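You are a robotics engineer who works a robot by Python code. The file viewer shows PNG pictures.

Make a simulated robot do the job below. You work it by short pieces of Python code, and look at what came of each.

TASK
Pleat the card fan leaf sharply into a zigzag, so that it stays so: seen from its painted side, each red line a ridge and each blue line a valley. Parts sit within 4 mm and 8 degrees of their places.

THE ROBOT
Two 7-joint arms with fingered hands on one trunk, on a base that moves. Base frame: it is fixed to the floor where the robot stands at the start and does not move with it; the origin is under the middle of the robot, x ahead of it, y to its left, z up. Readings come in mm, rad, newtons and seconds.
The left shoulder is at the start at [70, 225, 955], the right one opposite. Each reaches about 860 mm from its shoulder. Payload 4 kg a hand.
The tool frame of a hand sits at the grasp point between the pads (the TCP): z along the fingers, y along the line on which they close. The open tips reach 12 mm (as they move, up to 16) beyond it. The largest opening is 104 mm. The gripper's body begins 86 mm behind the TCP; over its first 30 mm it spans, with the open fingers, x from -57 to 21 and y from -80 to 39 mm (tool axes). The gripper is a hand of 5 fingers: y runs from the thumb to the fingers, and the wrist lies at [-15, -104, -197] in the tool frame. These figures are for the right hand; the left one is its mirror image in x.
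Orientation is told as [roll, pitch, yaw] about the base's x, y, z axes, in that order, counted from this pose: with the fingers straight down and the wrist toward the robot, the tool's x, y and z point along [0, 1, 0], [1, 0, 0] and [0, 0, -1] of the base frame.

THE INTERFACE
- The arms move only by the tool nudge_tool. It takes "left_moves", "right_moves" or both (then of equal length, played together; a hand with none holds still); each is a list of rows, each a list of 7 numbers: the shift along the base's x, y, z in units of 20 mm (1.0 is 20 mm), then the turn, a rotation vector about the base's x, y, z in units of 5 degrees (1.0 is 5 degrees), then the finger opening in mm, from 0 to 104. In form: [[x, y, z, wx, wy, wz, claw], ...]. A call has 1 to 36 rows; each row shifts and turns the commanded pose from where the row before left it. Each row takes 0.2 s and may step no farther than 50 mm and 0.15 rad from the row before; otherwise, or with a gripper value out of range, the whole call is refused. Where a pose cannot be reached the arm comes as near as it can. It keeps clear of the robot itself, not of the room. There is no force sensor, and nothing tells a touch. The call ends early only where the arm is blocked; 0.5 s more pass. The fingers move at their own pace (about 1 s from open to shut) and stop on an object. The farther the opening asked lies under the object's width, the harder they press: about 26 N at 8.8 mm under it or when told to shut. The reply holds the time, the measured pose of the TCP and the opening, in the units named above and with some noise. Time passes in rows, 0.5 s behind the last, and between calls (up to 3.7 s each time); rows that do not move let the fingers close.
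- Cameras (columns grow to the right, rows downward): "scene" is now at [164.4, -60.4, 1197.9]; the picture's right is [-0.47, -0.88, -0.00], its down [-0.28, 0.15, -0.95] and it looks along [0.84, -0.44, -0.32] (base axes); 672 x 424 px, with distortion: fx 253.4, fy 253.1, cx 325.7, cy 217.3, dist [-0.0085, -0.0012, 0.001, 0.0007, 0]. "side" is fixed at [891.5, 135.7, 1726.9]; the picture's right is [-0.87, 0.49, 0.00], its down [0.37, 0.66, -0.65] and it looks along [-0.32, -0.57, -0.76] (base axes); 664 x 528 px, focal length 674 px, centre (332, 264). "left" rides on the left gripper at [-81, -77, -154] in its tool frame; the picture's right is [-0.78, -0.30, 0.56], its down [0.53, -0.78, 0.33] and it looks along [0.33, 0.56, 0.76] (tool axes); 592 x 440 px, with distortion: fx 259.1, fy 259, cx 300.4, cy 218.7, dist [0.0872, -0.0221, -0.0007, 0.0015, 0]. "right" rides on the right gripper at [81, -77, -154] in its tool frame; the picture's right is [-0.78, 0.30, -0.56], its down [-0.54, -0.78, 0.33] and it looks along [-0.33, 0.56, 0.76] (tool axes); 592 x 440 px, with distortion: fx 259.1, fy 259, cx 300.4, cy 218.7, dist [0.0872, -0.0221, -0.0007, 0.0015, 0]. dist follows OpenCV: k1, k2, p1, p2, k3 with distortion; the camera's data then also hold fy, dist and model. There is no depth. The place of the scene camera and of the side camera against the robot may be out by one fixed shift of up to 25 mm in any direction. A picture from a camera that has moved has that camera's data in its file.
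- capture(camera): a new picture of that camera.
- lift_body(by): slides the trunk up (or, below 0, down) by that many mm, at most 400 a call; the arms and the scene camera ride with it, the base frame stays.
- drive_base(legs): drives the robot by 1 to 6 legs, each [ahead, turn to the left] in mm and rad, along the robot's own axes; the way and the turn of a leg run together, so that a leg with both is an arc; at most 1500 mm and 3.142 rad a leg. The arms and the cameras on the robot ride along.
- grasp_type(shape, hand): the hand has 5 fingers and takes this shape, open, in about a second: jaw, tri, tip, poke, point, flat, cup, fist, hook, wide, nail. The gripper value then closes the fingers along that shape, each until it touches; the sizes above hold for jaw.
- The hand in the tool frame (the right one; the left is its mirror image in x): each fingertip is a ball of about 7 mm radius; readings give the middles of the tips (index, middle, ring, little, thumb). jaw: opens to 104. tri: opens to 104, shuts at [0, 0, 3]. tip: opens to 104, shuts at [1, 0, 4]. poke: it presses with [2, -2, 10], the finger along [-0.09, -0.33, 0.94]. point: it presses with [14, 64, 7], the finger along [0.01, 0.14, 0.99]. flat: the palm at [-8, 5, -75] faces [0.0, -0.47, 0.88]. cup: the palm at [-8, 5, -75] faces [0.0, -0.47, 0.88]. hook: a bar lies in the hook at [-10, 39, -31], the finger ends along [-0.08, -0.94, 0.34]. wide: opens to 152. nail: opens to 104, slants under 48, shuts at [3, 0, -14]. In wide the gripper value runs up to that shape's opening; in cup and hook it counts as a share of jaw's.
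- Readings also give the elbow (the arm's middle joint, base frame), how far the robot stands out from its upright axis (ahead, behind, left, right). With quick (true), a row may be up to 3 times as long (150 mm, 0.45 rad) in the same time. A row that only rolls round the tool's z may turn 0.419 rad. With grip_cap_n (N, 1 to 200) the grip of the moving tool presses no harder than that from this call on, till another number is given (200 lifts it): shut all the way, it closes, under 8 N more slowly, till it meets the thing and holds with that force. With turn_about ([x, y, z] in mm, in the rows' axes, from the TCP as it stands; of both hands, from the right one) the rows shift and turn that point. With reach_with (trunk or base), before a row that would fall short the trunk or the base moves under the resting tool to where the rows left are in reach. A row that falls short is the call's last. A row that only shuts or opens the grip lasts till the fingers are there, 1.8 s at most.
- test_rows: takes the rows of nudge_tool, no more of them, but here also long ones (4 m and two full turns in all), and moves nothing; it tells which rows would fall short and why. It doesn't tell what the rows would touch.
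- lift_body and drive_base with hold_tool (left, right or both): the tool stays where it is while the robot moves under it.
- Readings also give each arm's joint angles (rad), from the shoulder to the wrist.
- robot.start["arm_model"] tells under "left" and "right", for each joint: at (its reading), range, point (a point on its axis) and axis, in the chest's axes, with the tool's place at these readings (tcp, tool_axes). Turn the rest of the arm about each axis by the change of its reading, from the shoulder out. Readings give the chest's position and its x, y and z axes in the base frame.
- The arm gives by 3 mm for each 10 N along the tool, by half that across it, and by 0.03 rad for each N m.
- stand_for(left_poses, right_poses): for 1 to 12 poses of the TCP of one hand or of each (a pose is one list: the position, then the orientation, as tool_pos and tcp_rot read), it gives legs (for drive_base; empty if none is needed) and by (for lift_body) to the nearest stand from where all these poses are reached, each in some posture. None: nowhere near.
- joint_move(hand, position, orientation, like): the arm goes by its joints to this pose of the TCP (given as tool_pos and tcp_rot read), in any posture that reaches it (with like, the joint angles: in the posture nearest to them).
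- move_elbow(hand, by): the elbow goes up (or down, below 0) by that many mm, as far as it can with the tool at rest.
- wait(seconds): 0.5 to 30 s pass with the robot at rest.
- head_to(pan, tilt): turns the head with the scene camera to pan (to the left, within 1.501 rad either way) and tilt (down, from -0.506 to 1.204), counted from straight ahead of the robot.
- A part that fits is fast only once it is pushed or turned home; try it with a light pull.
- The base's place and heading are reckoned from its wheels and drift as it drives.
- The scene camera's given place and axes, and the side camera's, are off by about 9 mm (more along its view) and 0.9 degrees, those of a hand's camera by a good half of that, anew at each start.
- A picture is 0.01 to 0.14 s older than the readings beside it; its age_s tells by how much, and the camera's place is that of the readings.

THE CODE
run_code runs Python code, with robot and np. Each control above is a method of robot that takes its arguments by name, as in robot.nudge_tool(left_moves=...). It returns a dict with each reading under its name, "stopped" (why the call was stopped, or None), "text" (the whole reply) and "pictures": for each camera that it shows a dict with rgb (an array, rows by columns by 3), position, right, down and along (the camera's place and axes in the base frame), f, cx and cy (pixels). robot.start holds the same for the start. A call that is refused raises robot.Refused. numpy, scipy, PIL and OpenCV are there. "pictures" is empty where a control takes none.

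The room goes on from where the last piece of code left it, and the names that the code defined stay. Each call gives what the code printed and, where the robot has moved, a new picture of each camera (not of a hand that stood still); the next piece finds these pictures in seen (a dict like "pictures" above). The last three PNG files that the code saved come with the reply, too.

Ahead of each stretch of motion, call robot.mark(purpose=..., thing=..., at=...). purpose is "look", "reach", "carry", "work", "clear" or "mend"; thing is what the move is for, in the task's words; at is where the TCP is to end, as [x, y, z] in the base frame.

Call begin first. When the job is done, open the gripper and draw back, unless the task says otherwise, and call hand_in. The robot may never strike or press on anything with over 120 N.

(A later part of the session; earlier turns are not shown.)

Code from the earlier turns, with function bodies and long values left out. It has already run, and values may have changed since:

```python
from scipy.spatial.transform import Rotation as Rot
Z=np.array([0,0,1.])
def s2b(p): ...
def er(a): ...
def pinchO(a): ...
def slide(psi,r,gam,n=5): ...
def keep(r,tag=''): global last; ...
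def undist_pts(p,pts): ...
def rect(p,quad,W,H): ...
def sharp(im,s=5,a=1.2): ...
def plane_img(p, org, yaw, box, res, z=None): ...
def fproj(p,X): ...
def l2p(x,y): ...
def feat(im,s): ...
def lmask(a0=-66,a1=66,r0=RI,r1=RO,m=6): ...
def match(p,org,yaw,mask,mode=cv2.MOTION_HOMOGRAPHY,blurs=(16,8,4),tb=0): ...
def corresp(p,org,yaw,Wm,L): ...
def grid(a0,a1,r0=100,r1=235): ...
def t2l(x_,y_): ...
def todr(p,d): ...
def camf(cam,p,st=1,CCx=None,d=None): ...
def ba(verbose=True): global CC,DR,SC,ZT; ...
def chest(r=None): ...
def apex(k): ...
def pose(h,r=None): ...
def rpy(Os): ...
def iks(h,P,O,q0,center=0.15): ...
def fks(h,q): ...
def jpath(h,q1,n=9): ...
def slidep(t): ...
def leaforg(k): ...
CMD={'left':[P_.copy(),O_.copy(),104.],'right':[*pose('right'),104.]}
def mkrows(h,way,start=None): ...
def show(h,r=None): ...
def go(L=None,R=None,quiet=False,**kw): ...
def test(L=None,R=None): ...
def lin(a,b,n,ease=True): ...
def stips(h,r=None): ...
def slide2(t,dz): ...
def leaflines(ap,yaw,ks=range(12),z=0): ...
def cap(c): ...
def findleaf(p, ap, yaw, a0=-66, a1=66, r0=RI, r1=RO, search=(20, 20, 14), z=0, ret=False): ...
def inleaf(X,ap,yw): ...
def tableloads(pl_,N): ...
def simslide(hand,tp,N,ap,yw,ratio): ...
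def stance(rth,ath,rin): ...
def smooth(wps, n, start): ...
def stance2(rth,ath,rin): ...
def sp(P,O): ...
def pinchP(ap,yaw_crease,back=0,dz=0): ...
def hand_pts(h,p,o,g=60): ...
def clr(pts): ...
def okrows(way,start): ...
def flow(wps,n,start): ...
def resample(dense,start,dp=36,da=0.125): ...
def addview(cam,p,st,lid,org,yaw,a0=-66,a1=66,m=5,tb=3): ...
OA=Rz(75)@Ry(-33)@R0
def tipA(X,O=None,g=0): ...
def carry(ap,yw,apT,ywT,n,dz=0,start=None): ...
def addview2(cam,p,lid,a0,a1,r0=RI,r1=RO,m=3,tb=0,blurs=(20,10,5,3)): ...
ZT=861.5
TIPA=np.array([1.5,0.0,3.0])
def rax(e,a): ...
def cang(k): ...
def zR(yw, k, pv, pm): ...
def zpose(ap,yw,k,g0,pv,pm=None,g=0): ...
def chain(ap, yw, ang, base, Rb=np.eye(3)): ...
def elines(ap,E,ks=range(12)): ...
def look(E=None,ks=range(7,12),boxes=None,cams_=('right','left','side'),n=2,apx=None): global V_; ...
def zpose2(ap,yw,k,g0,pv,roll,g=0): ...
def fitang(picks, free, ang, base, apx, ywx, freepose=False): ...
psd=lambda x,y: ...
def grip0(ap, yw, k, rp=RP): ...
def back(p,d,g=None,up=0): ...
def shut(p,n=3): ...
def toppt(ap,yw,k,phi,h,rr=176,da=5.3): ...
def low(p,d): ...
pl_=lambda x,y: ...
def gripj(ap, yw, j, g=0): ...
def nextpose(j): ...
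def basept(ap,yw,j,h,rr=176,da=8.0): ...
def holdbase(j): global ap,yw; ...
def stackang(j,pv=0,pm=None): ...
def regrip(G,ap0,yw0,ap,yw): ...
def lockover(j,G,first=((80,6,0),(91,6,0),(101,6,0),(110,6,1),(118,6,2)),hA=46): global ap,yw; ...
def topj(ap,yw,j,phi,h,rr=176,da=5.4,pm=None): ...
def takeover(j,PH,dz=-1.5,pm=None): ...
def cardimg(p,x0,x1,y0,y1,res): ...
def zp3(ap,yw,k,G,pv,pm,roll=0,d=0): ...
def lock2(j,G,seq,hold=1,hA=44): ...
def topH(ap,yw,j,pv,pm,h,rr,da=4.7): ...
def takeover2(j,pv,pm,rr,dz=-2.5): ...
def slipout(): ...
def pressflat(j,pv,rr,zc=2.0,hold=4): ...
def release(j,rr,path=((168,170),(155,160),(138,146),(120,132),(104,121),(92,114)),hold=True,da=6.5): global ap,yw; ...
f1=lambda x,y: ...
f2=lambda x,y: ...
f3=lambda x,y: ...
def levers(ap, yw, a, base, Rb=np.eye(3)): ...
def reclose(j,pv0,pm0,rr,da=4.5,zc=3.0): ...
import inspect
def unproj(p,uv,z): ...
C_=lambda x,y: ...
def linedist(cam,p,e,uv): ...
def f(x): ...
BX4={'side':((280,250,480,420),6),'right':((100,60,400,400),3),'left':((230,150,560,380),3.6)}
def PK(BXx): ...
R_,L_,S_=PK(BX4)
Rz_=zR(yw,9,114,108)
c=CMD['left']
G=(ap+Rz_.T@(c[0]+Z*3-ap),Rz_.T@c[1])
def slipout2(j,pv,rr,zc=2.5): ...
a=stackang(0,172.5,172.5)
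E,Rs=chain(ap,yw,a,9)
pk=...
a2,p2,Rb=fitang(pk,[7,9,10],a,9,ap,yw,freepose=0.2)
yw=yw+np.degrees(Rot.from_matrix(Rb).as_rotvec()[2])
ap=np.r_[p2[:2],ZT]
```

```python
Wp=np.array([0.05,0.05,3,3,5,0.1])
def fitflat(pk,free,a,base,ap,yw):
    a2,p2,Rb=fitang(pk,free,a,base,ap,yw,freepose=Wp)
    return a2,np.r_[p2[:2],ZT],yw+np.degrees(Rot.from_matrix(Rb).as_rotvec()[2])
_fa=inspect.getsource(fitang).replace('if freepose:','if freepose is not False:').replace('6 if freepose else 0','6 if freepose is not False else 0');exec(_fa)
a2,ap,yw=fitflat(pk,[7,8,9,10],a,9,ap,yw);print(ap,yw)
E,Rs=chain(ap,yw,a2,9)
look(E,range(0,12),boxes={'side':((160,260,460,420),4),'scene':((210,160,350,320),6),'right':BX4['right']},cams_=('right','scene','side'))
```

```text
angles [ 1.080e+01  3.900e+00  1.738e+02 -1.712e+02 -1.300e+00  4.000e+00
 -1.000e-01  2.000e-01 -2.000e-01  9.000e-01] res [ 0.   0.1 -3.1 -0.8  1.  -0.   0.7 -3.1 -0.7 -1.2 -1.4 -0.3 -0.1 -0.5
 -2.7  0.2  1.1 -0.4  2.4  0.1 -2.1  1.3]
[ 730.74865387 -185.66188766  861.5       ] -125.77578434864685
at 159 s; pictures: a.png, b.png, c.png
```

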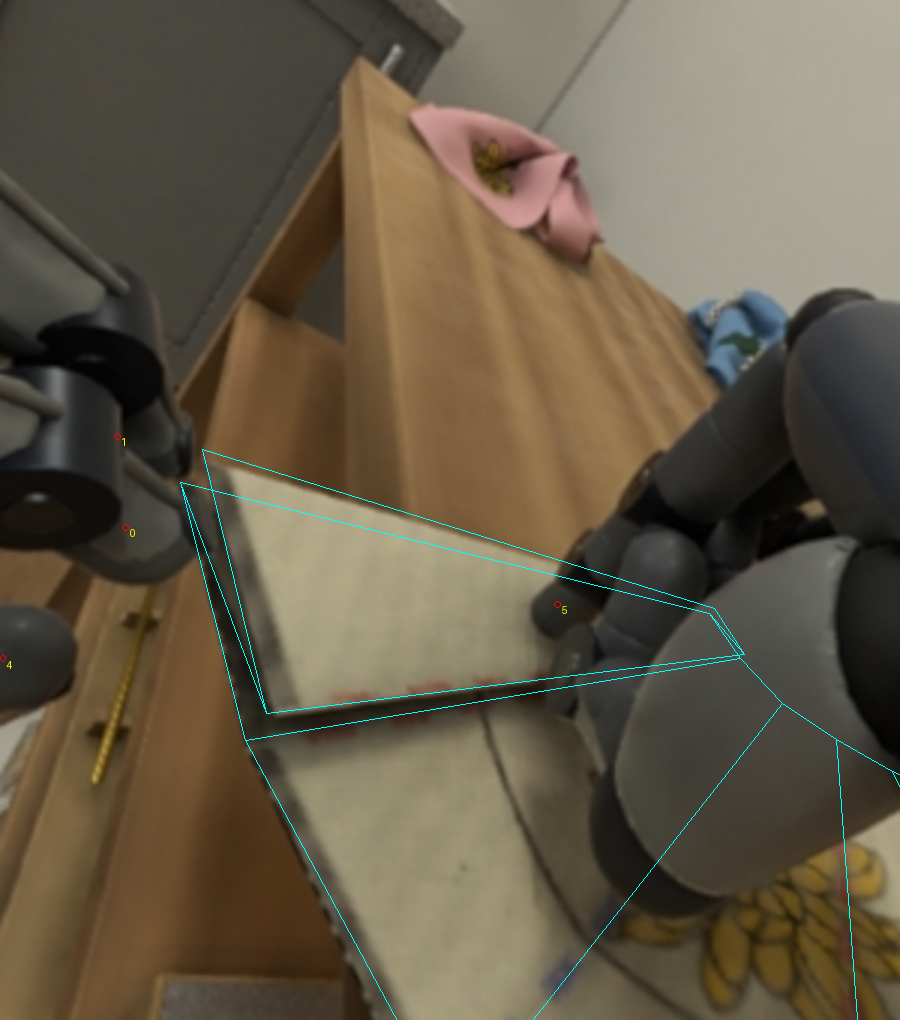

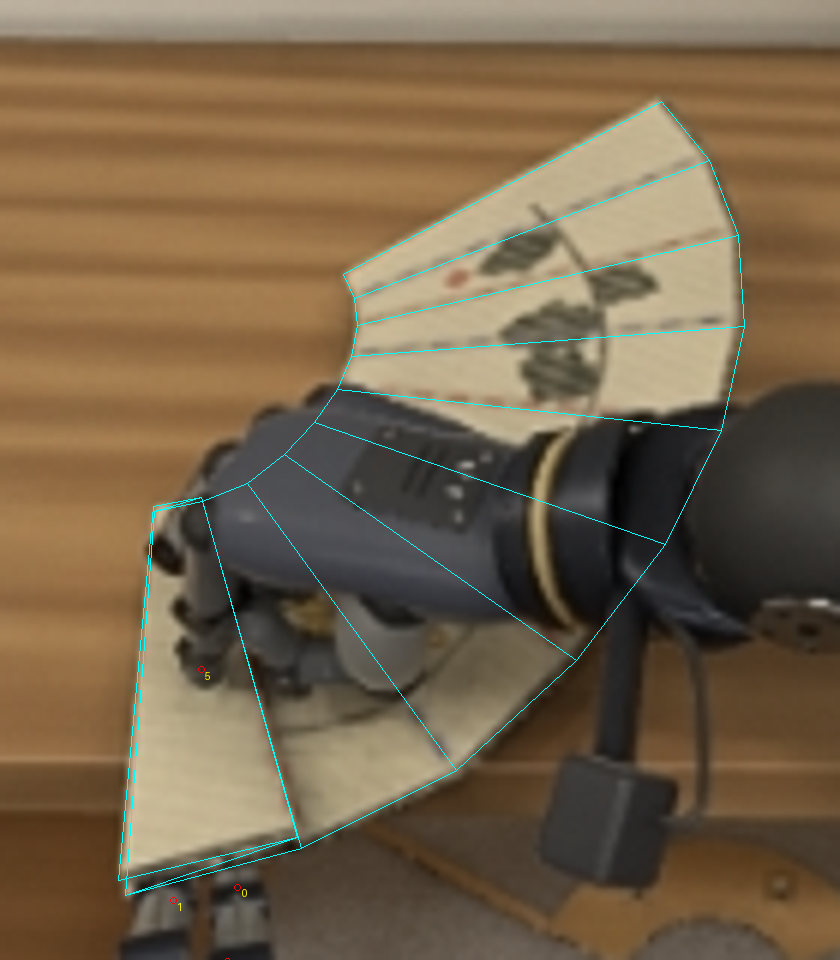

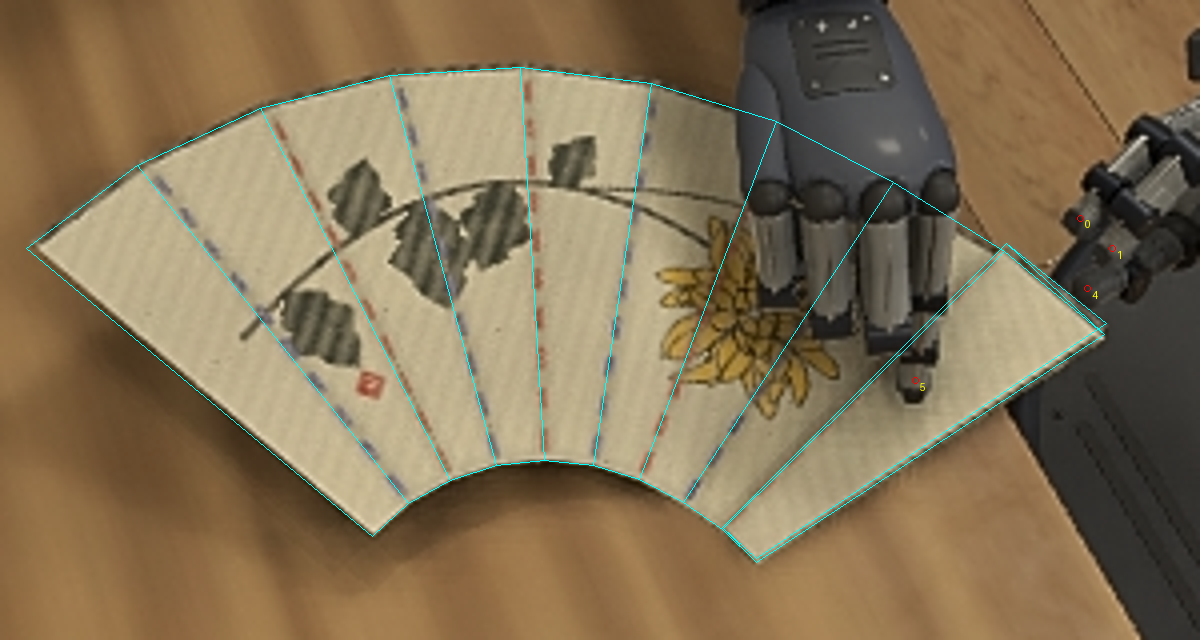

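```python
def pinch3(j,rp=236):
    Gs=grip0(ap,yw,8-2*j,rp=rp);pg=(Gs[0]+Z*2.5,Gs[1],20)
    robot.mark(purpose="reach",thing="closed pleat %d of the fan leaf"%(j+1),at=s2b(pg[0]).round(0).tolist())
    c=CMD['left'];m=lin(c,back(pg,18,21),2,ease=False)
    go(L=m+[back(pg,6,19),(pg[0],pg[1],15),(pg[0],pg[1],8)]+shut(pg,3))
    print(inleaf(stips('left'),ap,yw).round(1))
pinch3(0)
look(E,range(7,12),boxes=BX4,cams_=('right','left','side'))
```

```text
left P [ 504.6 -260.9  863.3] lag [ 0.7 -0.1 -0.2] rot [ 0.2 -0.2 -0. ] w 9.0 q [0.0, 0.506, -1.045, 1.986, 1.159, 1.47, -1.457]
   tips [[-7.9, 8.7, 2.5], [8.3, 8.8, 2.4], [24.8, -4.3, -66.7], [37.0, -5.5, -71.4], [-0.9, -7.1, 1.2]]
["left joints allow a turn about the tool's z of: [1.396, -2.793]"]
[[236.  -33.9  10.5]
 [236.1 -37.8  10.6]
 [306.  -40.5  -2.8]
 [311.8 -42.7  -4. ]
 [237.1 -35.6  -5.3]]
at 162 s; pictures: scene, left, side, a.png, b.png, c.png
```

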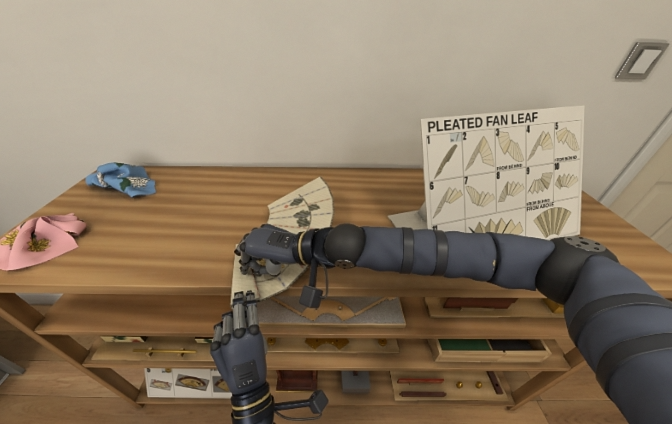

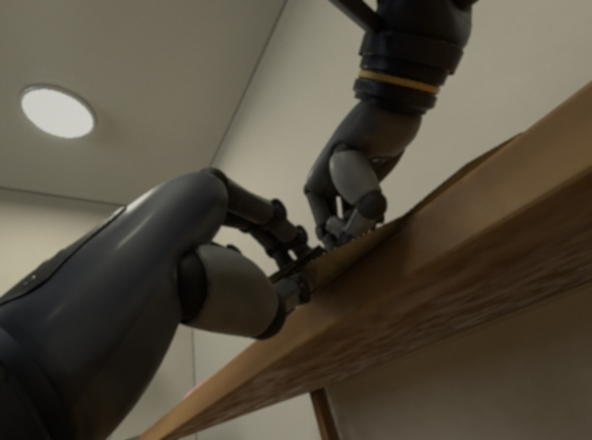

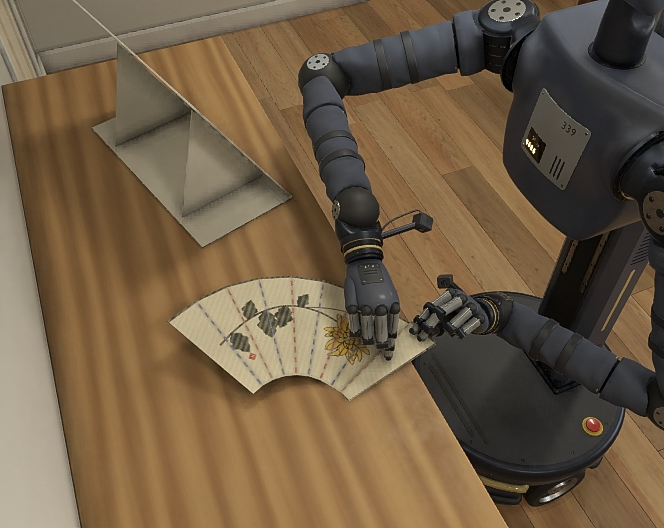

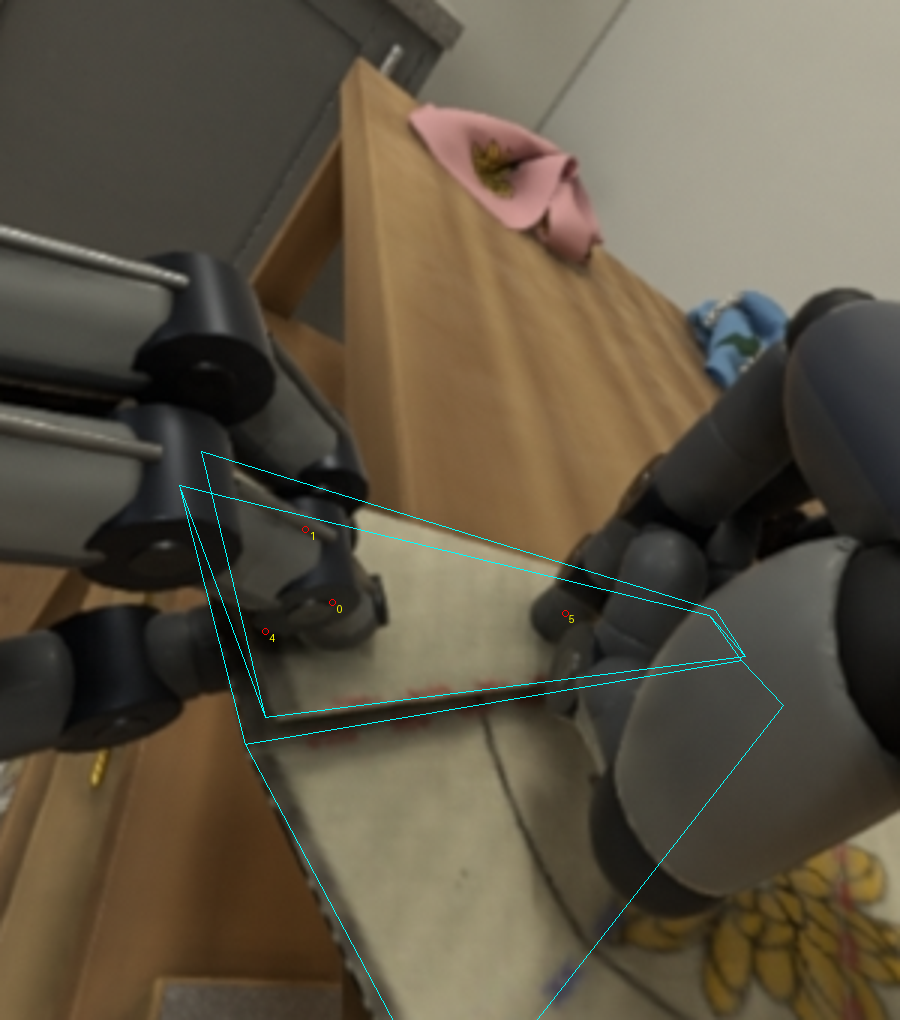

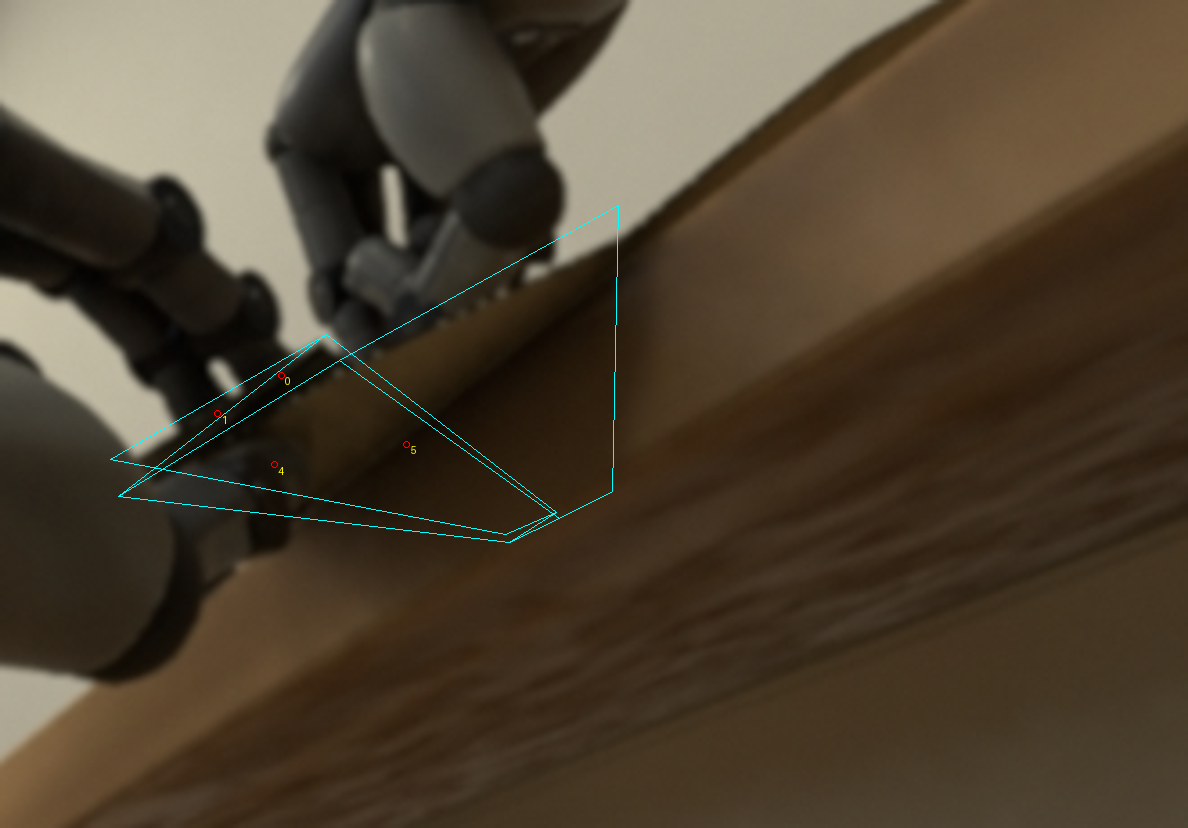

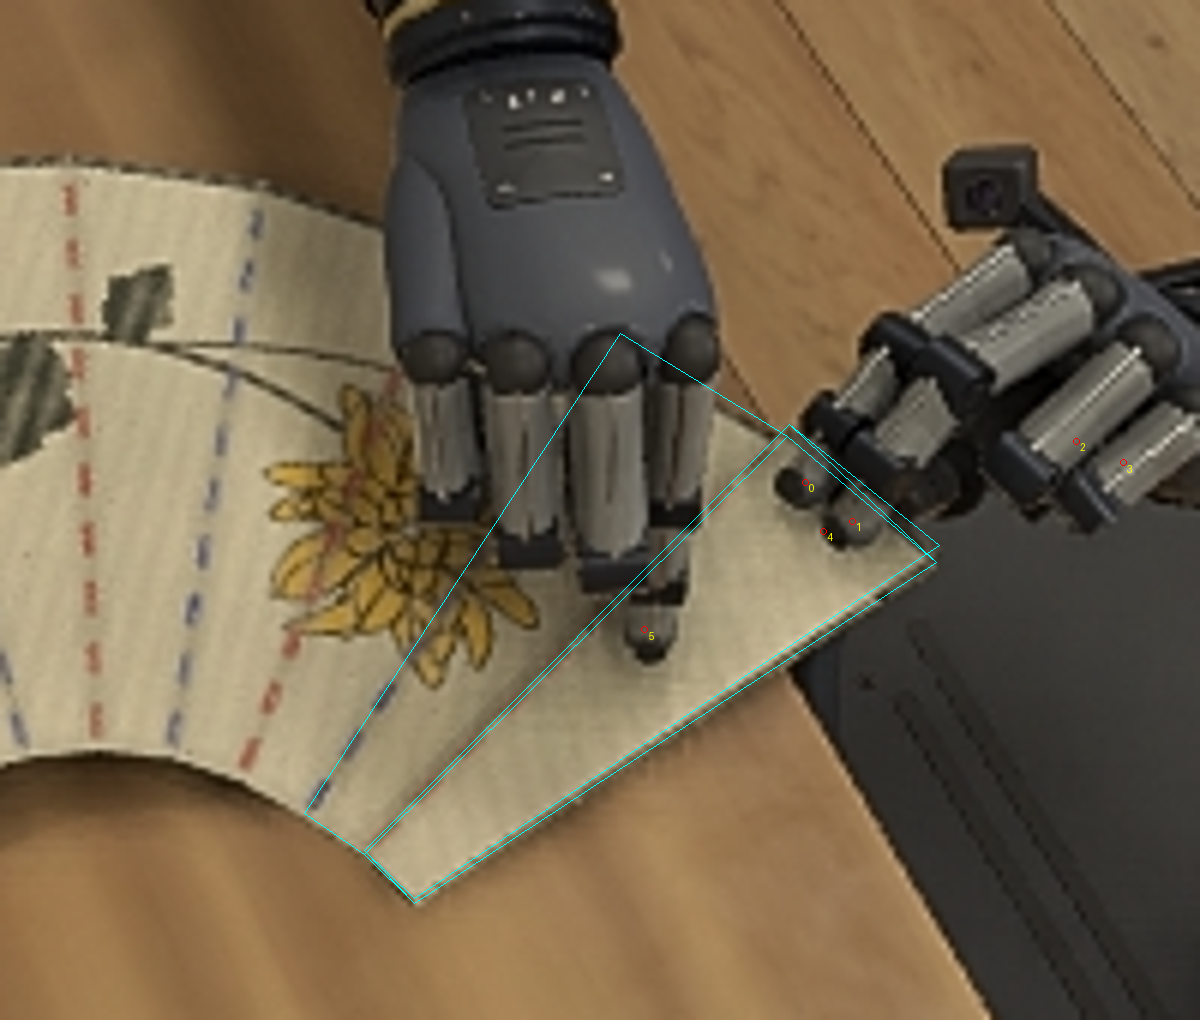

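```python
def rubpt(j,r,dz=5.5,da=5.8): return tipA(ap+r*er(yw+cang(8-2*j)-da)+Z*(5.0+4.8*r/177-dz),g=104)
print(inleaf(CMD['right'][0]+OA@TIPA,ap,yw))
rs=[182,190,198,204,204]+list(np.linspace(197,92,14))
Rw=[rubpt(0,r) for r in rs]
robot.mark(purpose="work",thing="creases of pleat 1",at=s2b(Rw[-1][0]).round(0).tolist())
go(R=Rw);show('left')
print(inleaf(stips('right'),ap,yw)[0].round(1),inleaf(stips('left'),ap,yw).round(1))
look(E,range(7,12),boxes=BX4,cams_=('right','left','side'))
```

```text
[[175.3689556  -33.65947657   2.5       ]]
right P [ 642.  -214.5  869. ] lag [-2.5  2.2  3. ] rot [ 0.4 -0.   0. ] w 0.0 q [1.765, 0.08, -2.215, 1.401, 1.3, 0.267, 0.548]
   tips [[1.2, 6.2, 3.0], [-8.9, -4.0, -46.4], [-24.0, -7.1, -54.7], [-37.3, -8.5, -61.3], [5.8, -3.3, -41.0]]
["right joints allow a turn about the tool's z of: [0.0, -1.396]"]
left P [ 506.7 -260.5  864.1] lag [2.8 0.3 0.6] rot [ 0.1 -0.2  0.1] w 8.9 q [0.002, 0.506, -1.044, 1.988, 1.161, 1.468, -1.457]
   tips [[-7.8, 8.3, 3.3], [8.3, 8.8, 2.4], [24.8, -4.3, -66.7], [37.0, -5.5, -71.4], [-0.9, -7.1, 1.2]]
[ 90.9 -40.2   8.4] [[233.1 -33.8  10.9]
 [234.  -37.8  11.4]
 [303.9 -40.5  -1.9]
 [309.8 -42.6  -3.1]
 [235.  -35.5  -4.5]]
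at 166 s; pictures: scene, right, left, side, a.png, b.png, c.png
```

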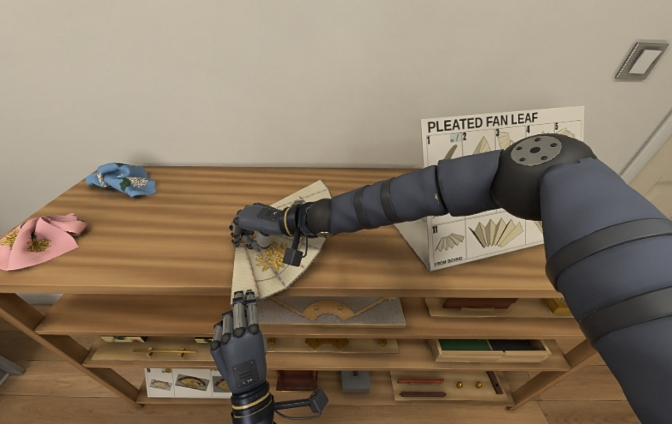

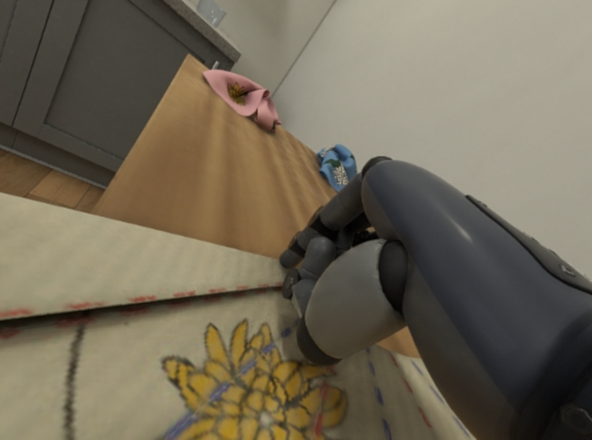

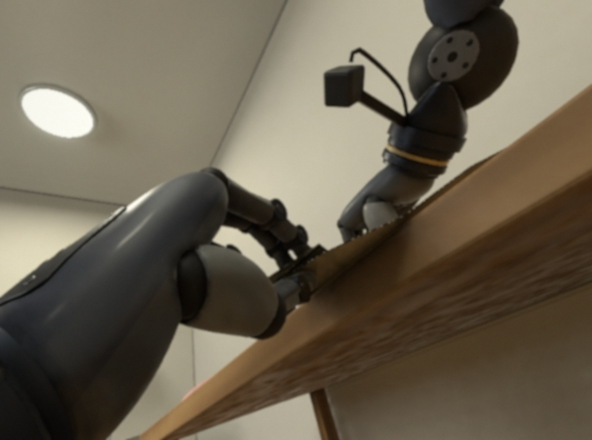

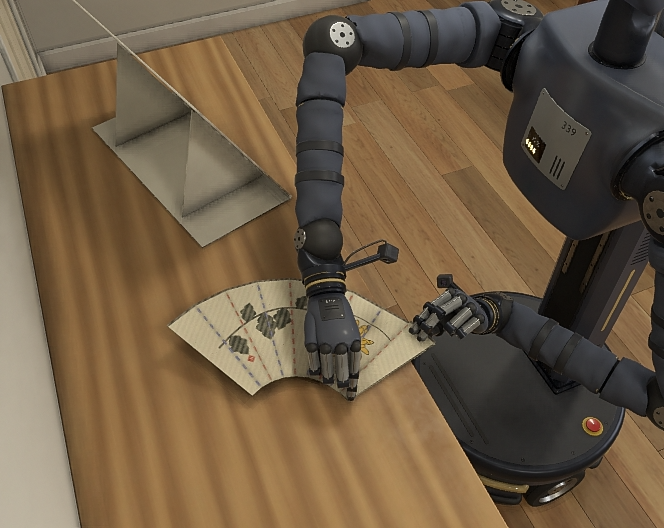

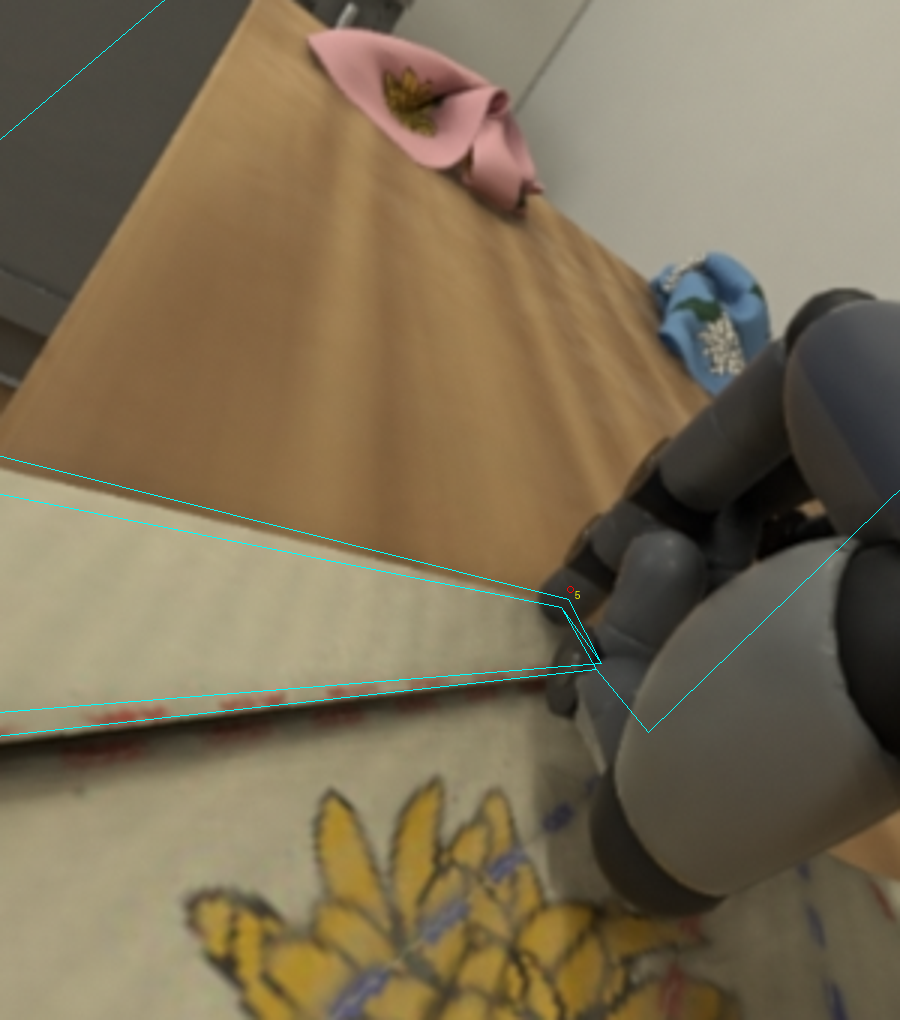

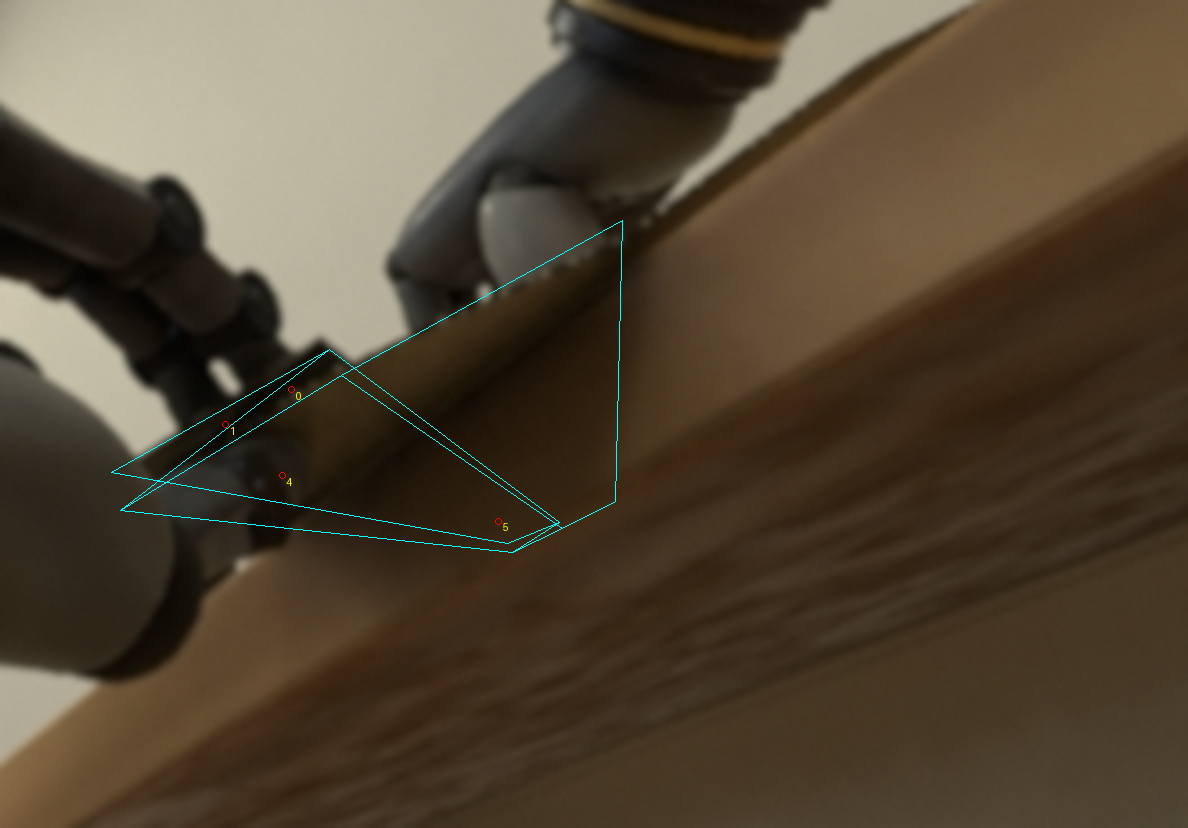

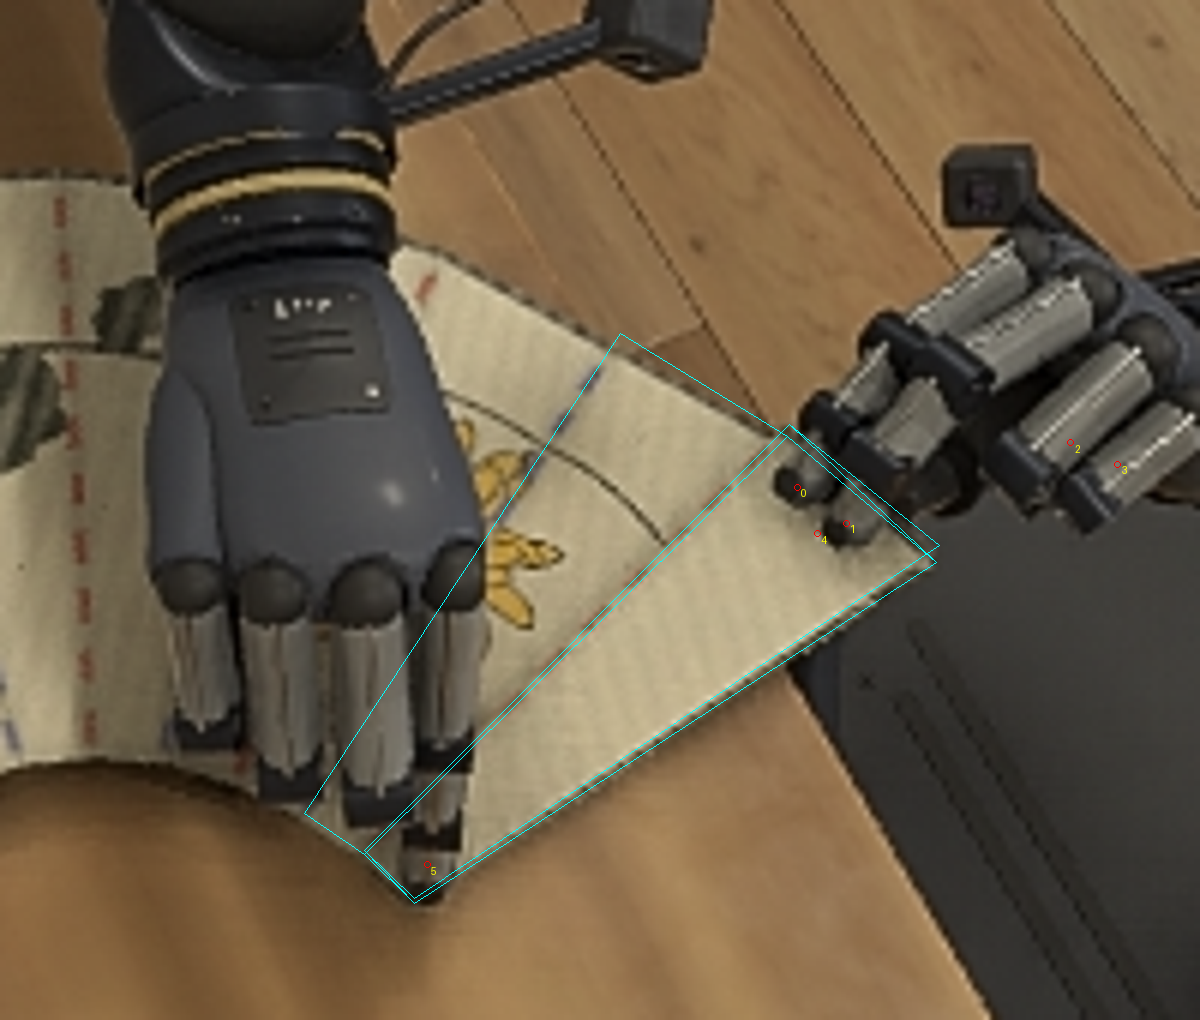

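```python
tR=er(yw+cang(8)+90-6)
def rubpt2(j,r,dz,sh,da=5.8):
    p=rubpt(j,r,dz,da);return (p[0]+er(yw+cang(8-2*j)+84)*sh,p[1],104)
Rw=[rubpt2(0,92,6.5,4)]+[rubpt2(0,r,7.5,6) for r in np.linspace(98,176,11)]
go(R=Rw);show('left')
print(inleaf(stips('right'),ap,yw)[0].round(1),inleaf(stips('left'),ap,yw).round(1))
look(E,range(7,12),boxes=BX4,cams_=('right','left','side'))
```

```text
right P [ 568.2 -246.8  871.4] lag [1.5 2.2 5.1] rot [ 0.6 -0.3 -0.2] w 0.0 q [1.361, 0.394, -1.642, 1.782, 0.984, -0.25, 0.384]
   tips [[2.3, 3.9, 4.4], [-8.9, -4.0, -46.4], [-24.0, -7.1, -54.7], [-37.3, -8.5, -61.3], [5.8, -3.3, -41.0]]
["right joints allow a turn about the tool's z of: [1.745, 0.0]"]
left P [ 504.5 -260.7  863.5] lag [0.6 0.1 0. ] rot [ 0.2 -0.1  0.1] w 8.9 q [0.0, 0.508, -1.044, 1.997, 1.161, 1.466, -1.466]
   tips [[-7.8, 8.3, 3.3], [8.3, 8.8, 2.4], [24.8, -4.3, -66.7], [37.0, -5.5, -71.4], [-0.9, -7.1, 1.2]]
[172.3 -35.6   8.4] [[235.2 -34.   10.3]
 [236.2 -37.9  10.8]
 [306.1 -40.5  -2.4]
 [312.  -42.7  -3.6]
 [237.2 -35.7  -5.1]]
at 169 s; pictures: scene, right, left, side, a.png, b.png, c.png
```

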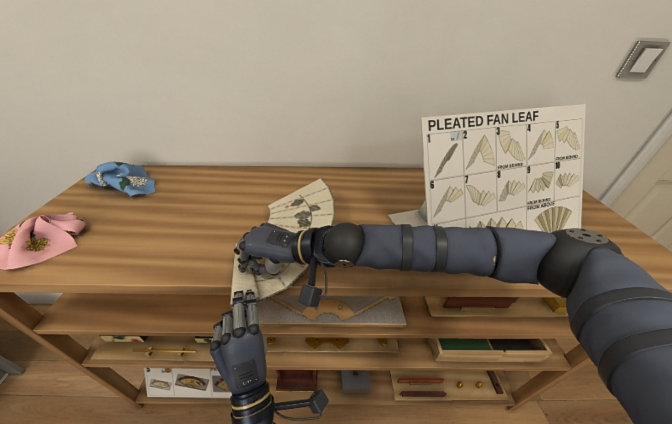

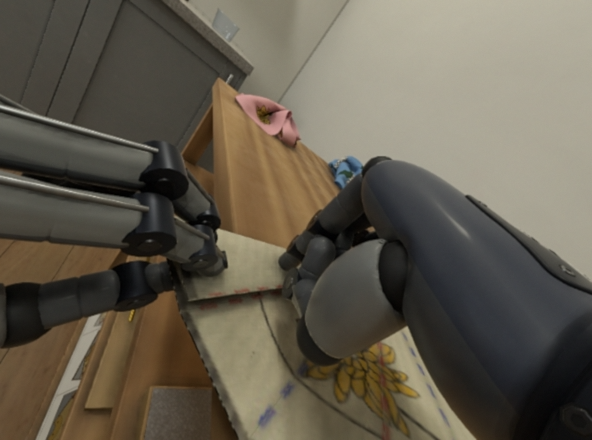

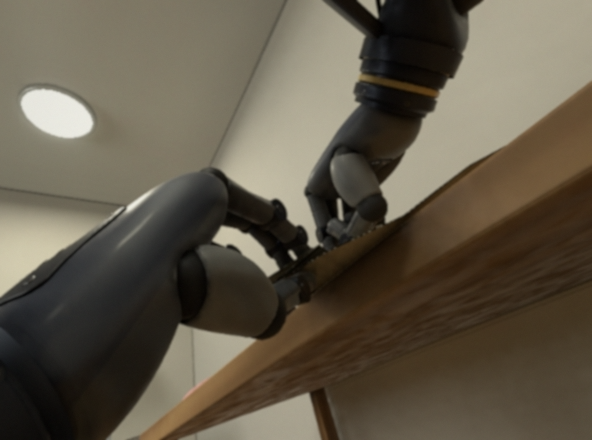

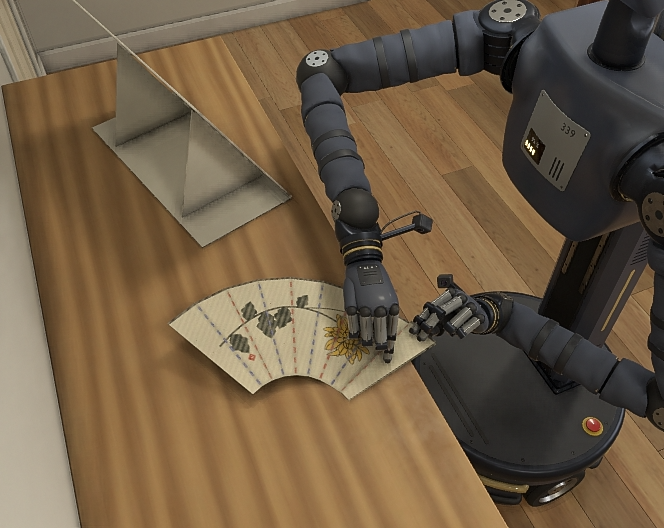

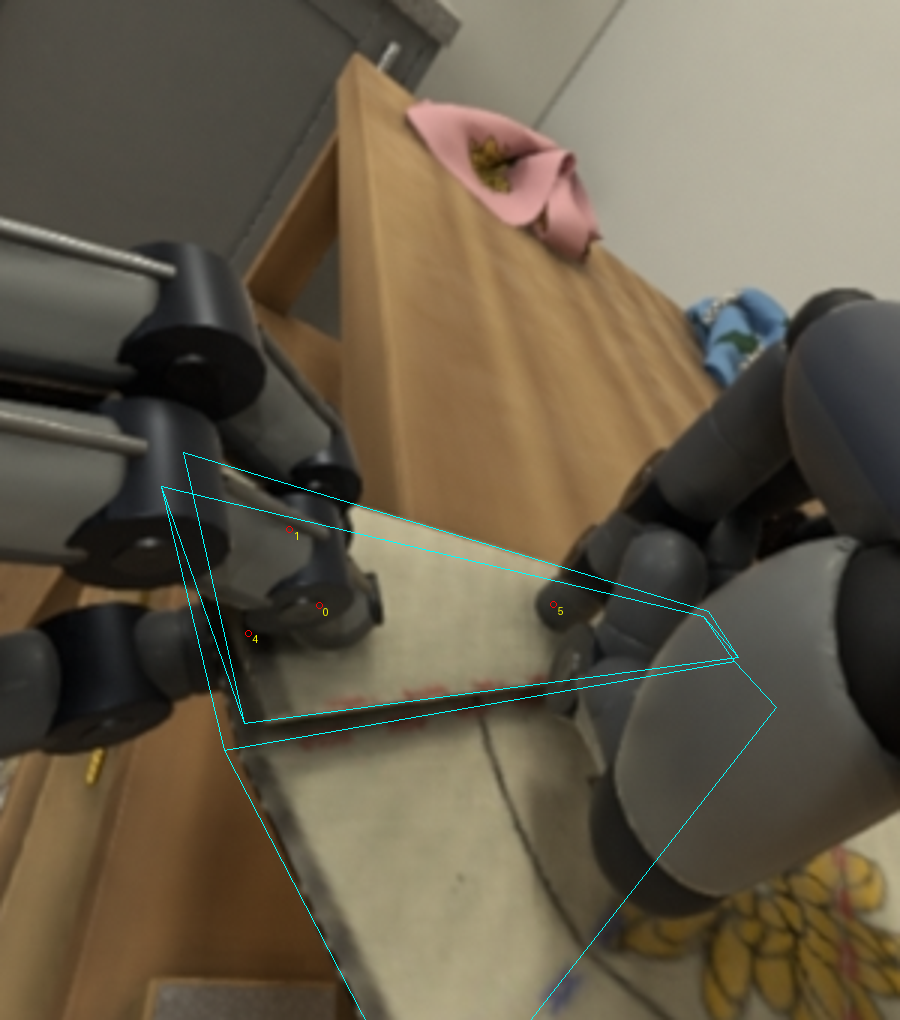

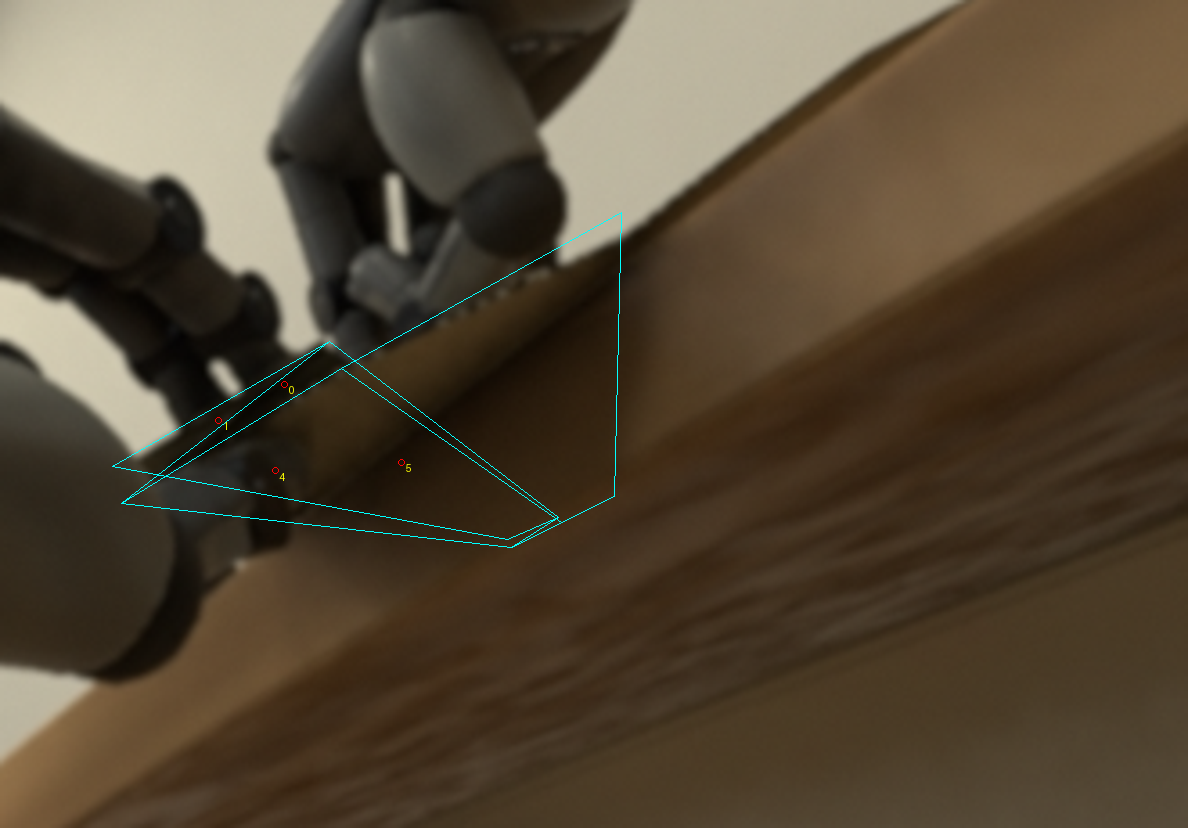

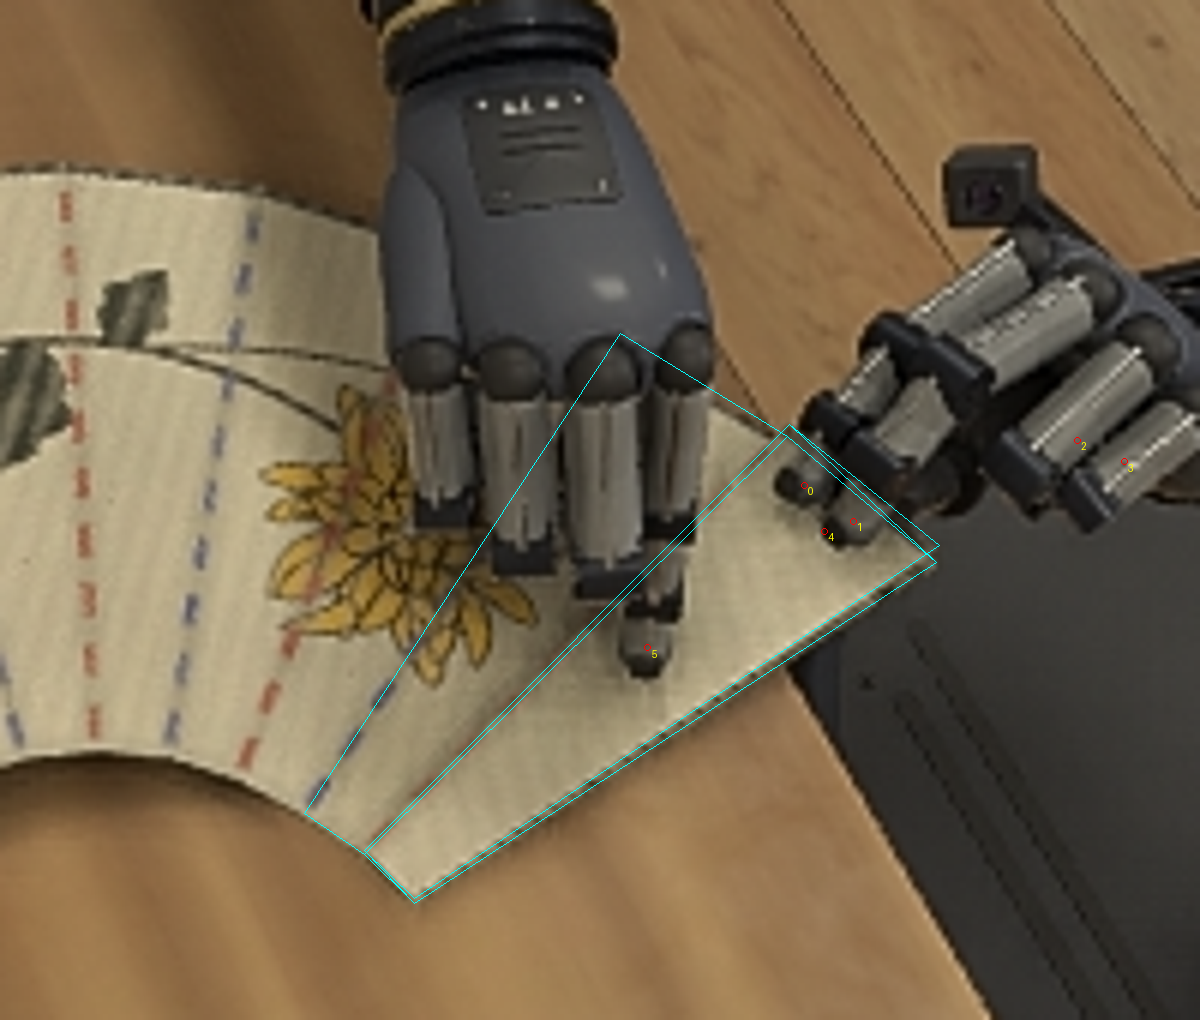

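```python
def unpinch(d=34):
    c=CMD['left'];return [back(c,0,14),back(c,3,19),back(c,17,21),back(c,d,22)]
def release2(j,rr,Lw=None,path=((170,171),(160,163),(148,153),(135,142),(121,131),(106,120)),hA=52,da=5.5,sh=0):
    x0=CMD['right'][0]+OA@TIPA;T0=stips('right')[0];p0=topH(ap,yw,j,172.5,172.5,0,rr);off=np.r_[(T0-p0)[:2],0]
    r0=CMD['right']
    Rw=[r0]*3+[tipA(topH(ap,yw,j,pv,pm,4.0+i*0.6,rr)+off*(1 if i else 0)+(0 if i else np.r_[(T0*.6+x0*.4-p0)[:2],0]),g=104) for i,(pv,pm) in enumerate(path)]
    xl=Rw[-1][0]+OA@TIPA;tR=er(yw+cang(8-2*j)+84)
    Rw+=[tipA(np.r_[xl[:2],ZT+hA-6]+tR*sh*0.3,g=104),tipA(np.r_[xl[:2],ZT+hA]+tR*sh,g=104)]
    robot.mark(purpose="clear",thing="pleat %d of the fan leaf"%(j+1),at=s2b(Rw[-1][0]).round(0).tolist())
    go(L=Lw,R=Rw)
release2(0,172,unpinch(),sh=10)
a=stackang(0,130,130);a[7]=12;E,Rs=chain(ap,yw,a,9)
look(E,range(7,12),boxes=BX4,cams_=('right','left','side'))
```

```text
left P [ 472.1 -270.   863.2] lag [ 0.5  1.5 -0.3] rot [ 0.2 -0.1  0.1] w 21.8 q [-0.056, 0.499, -1.094, 2.021, 1.089, 1.506, -1.496]
   tips [[-7.4, 18.8, 3.6], [8.0, 18.0, 3.8], [24.8, -7.2, -56.4], [36.5, -8.0, -62.8], [-0.1, -18.9, 2.7]]
right P [ 565.4 -226.3  915.9] lag [-2.3  0.8 -0.1] rot [ 0.2 -0.1 -0.1] w 0.0 q [1.436, 0.339, -1.599, 1.778, 1.042, -0.328, 0.415]
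   tips [[3.1, 1.3, 3.5], [-8.9, -4.0, -46.4], [-24.0, -7.1, -54.7], [-37.3, -8.5, -61.3], [5.8, -3.3, -41.0]]
["left joints allow a turn about the tool's z of: [1.396, -2.443]", "right joints allow a turn about the tool's z of: [2.793, 0.0]"]
at 172 s; pictures: scene, right, left, side, a.png, b.png, c.png
```

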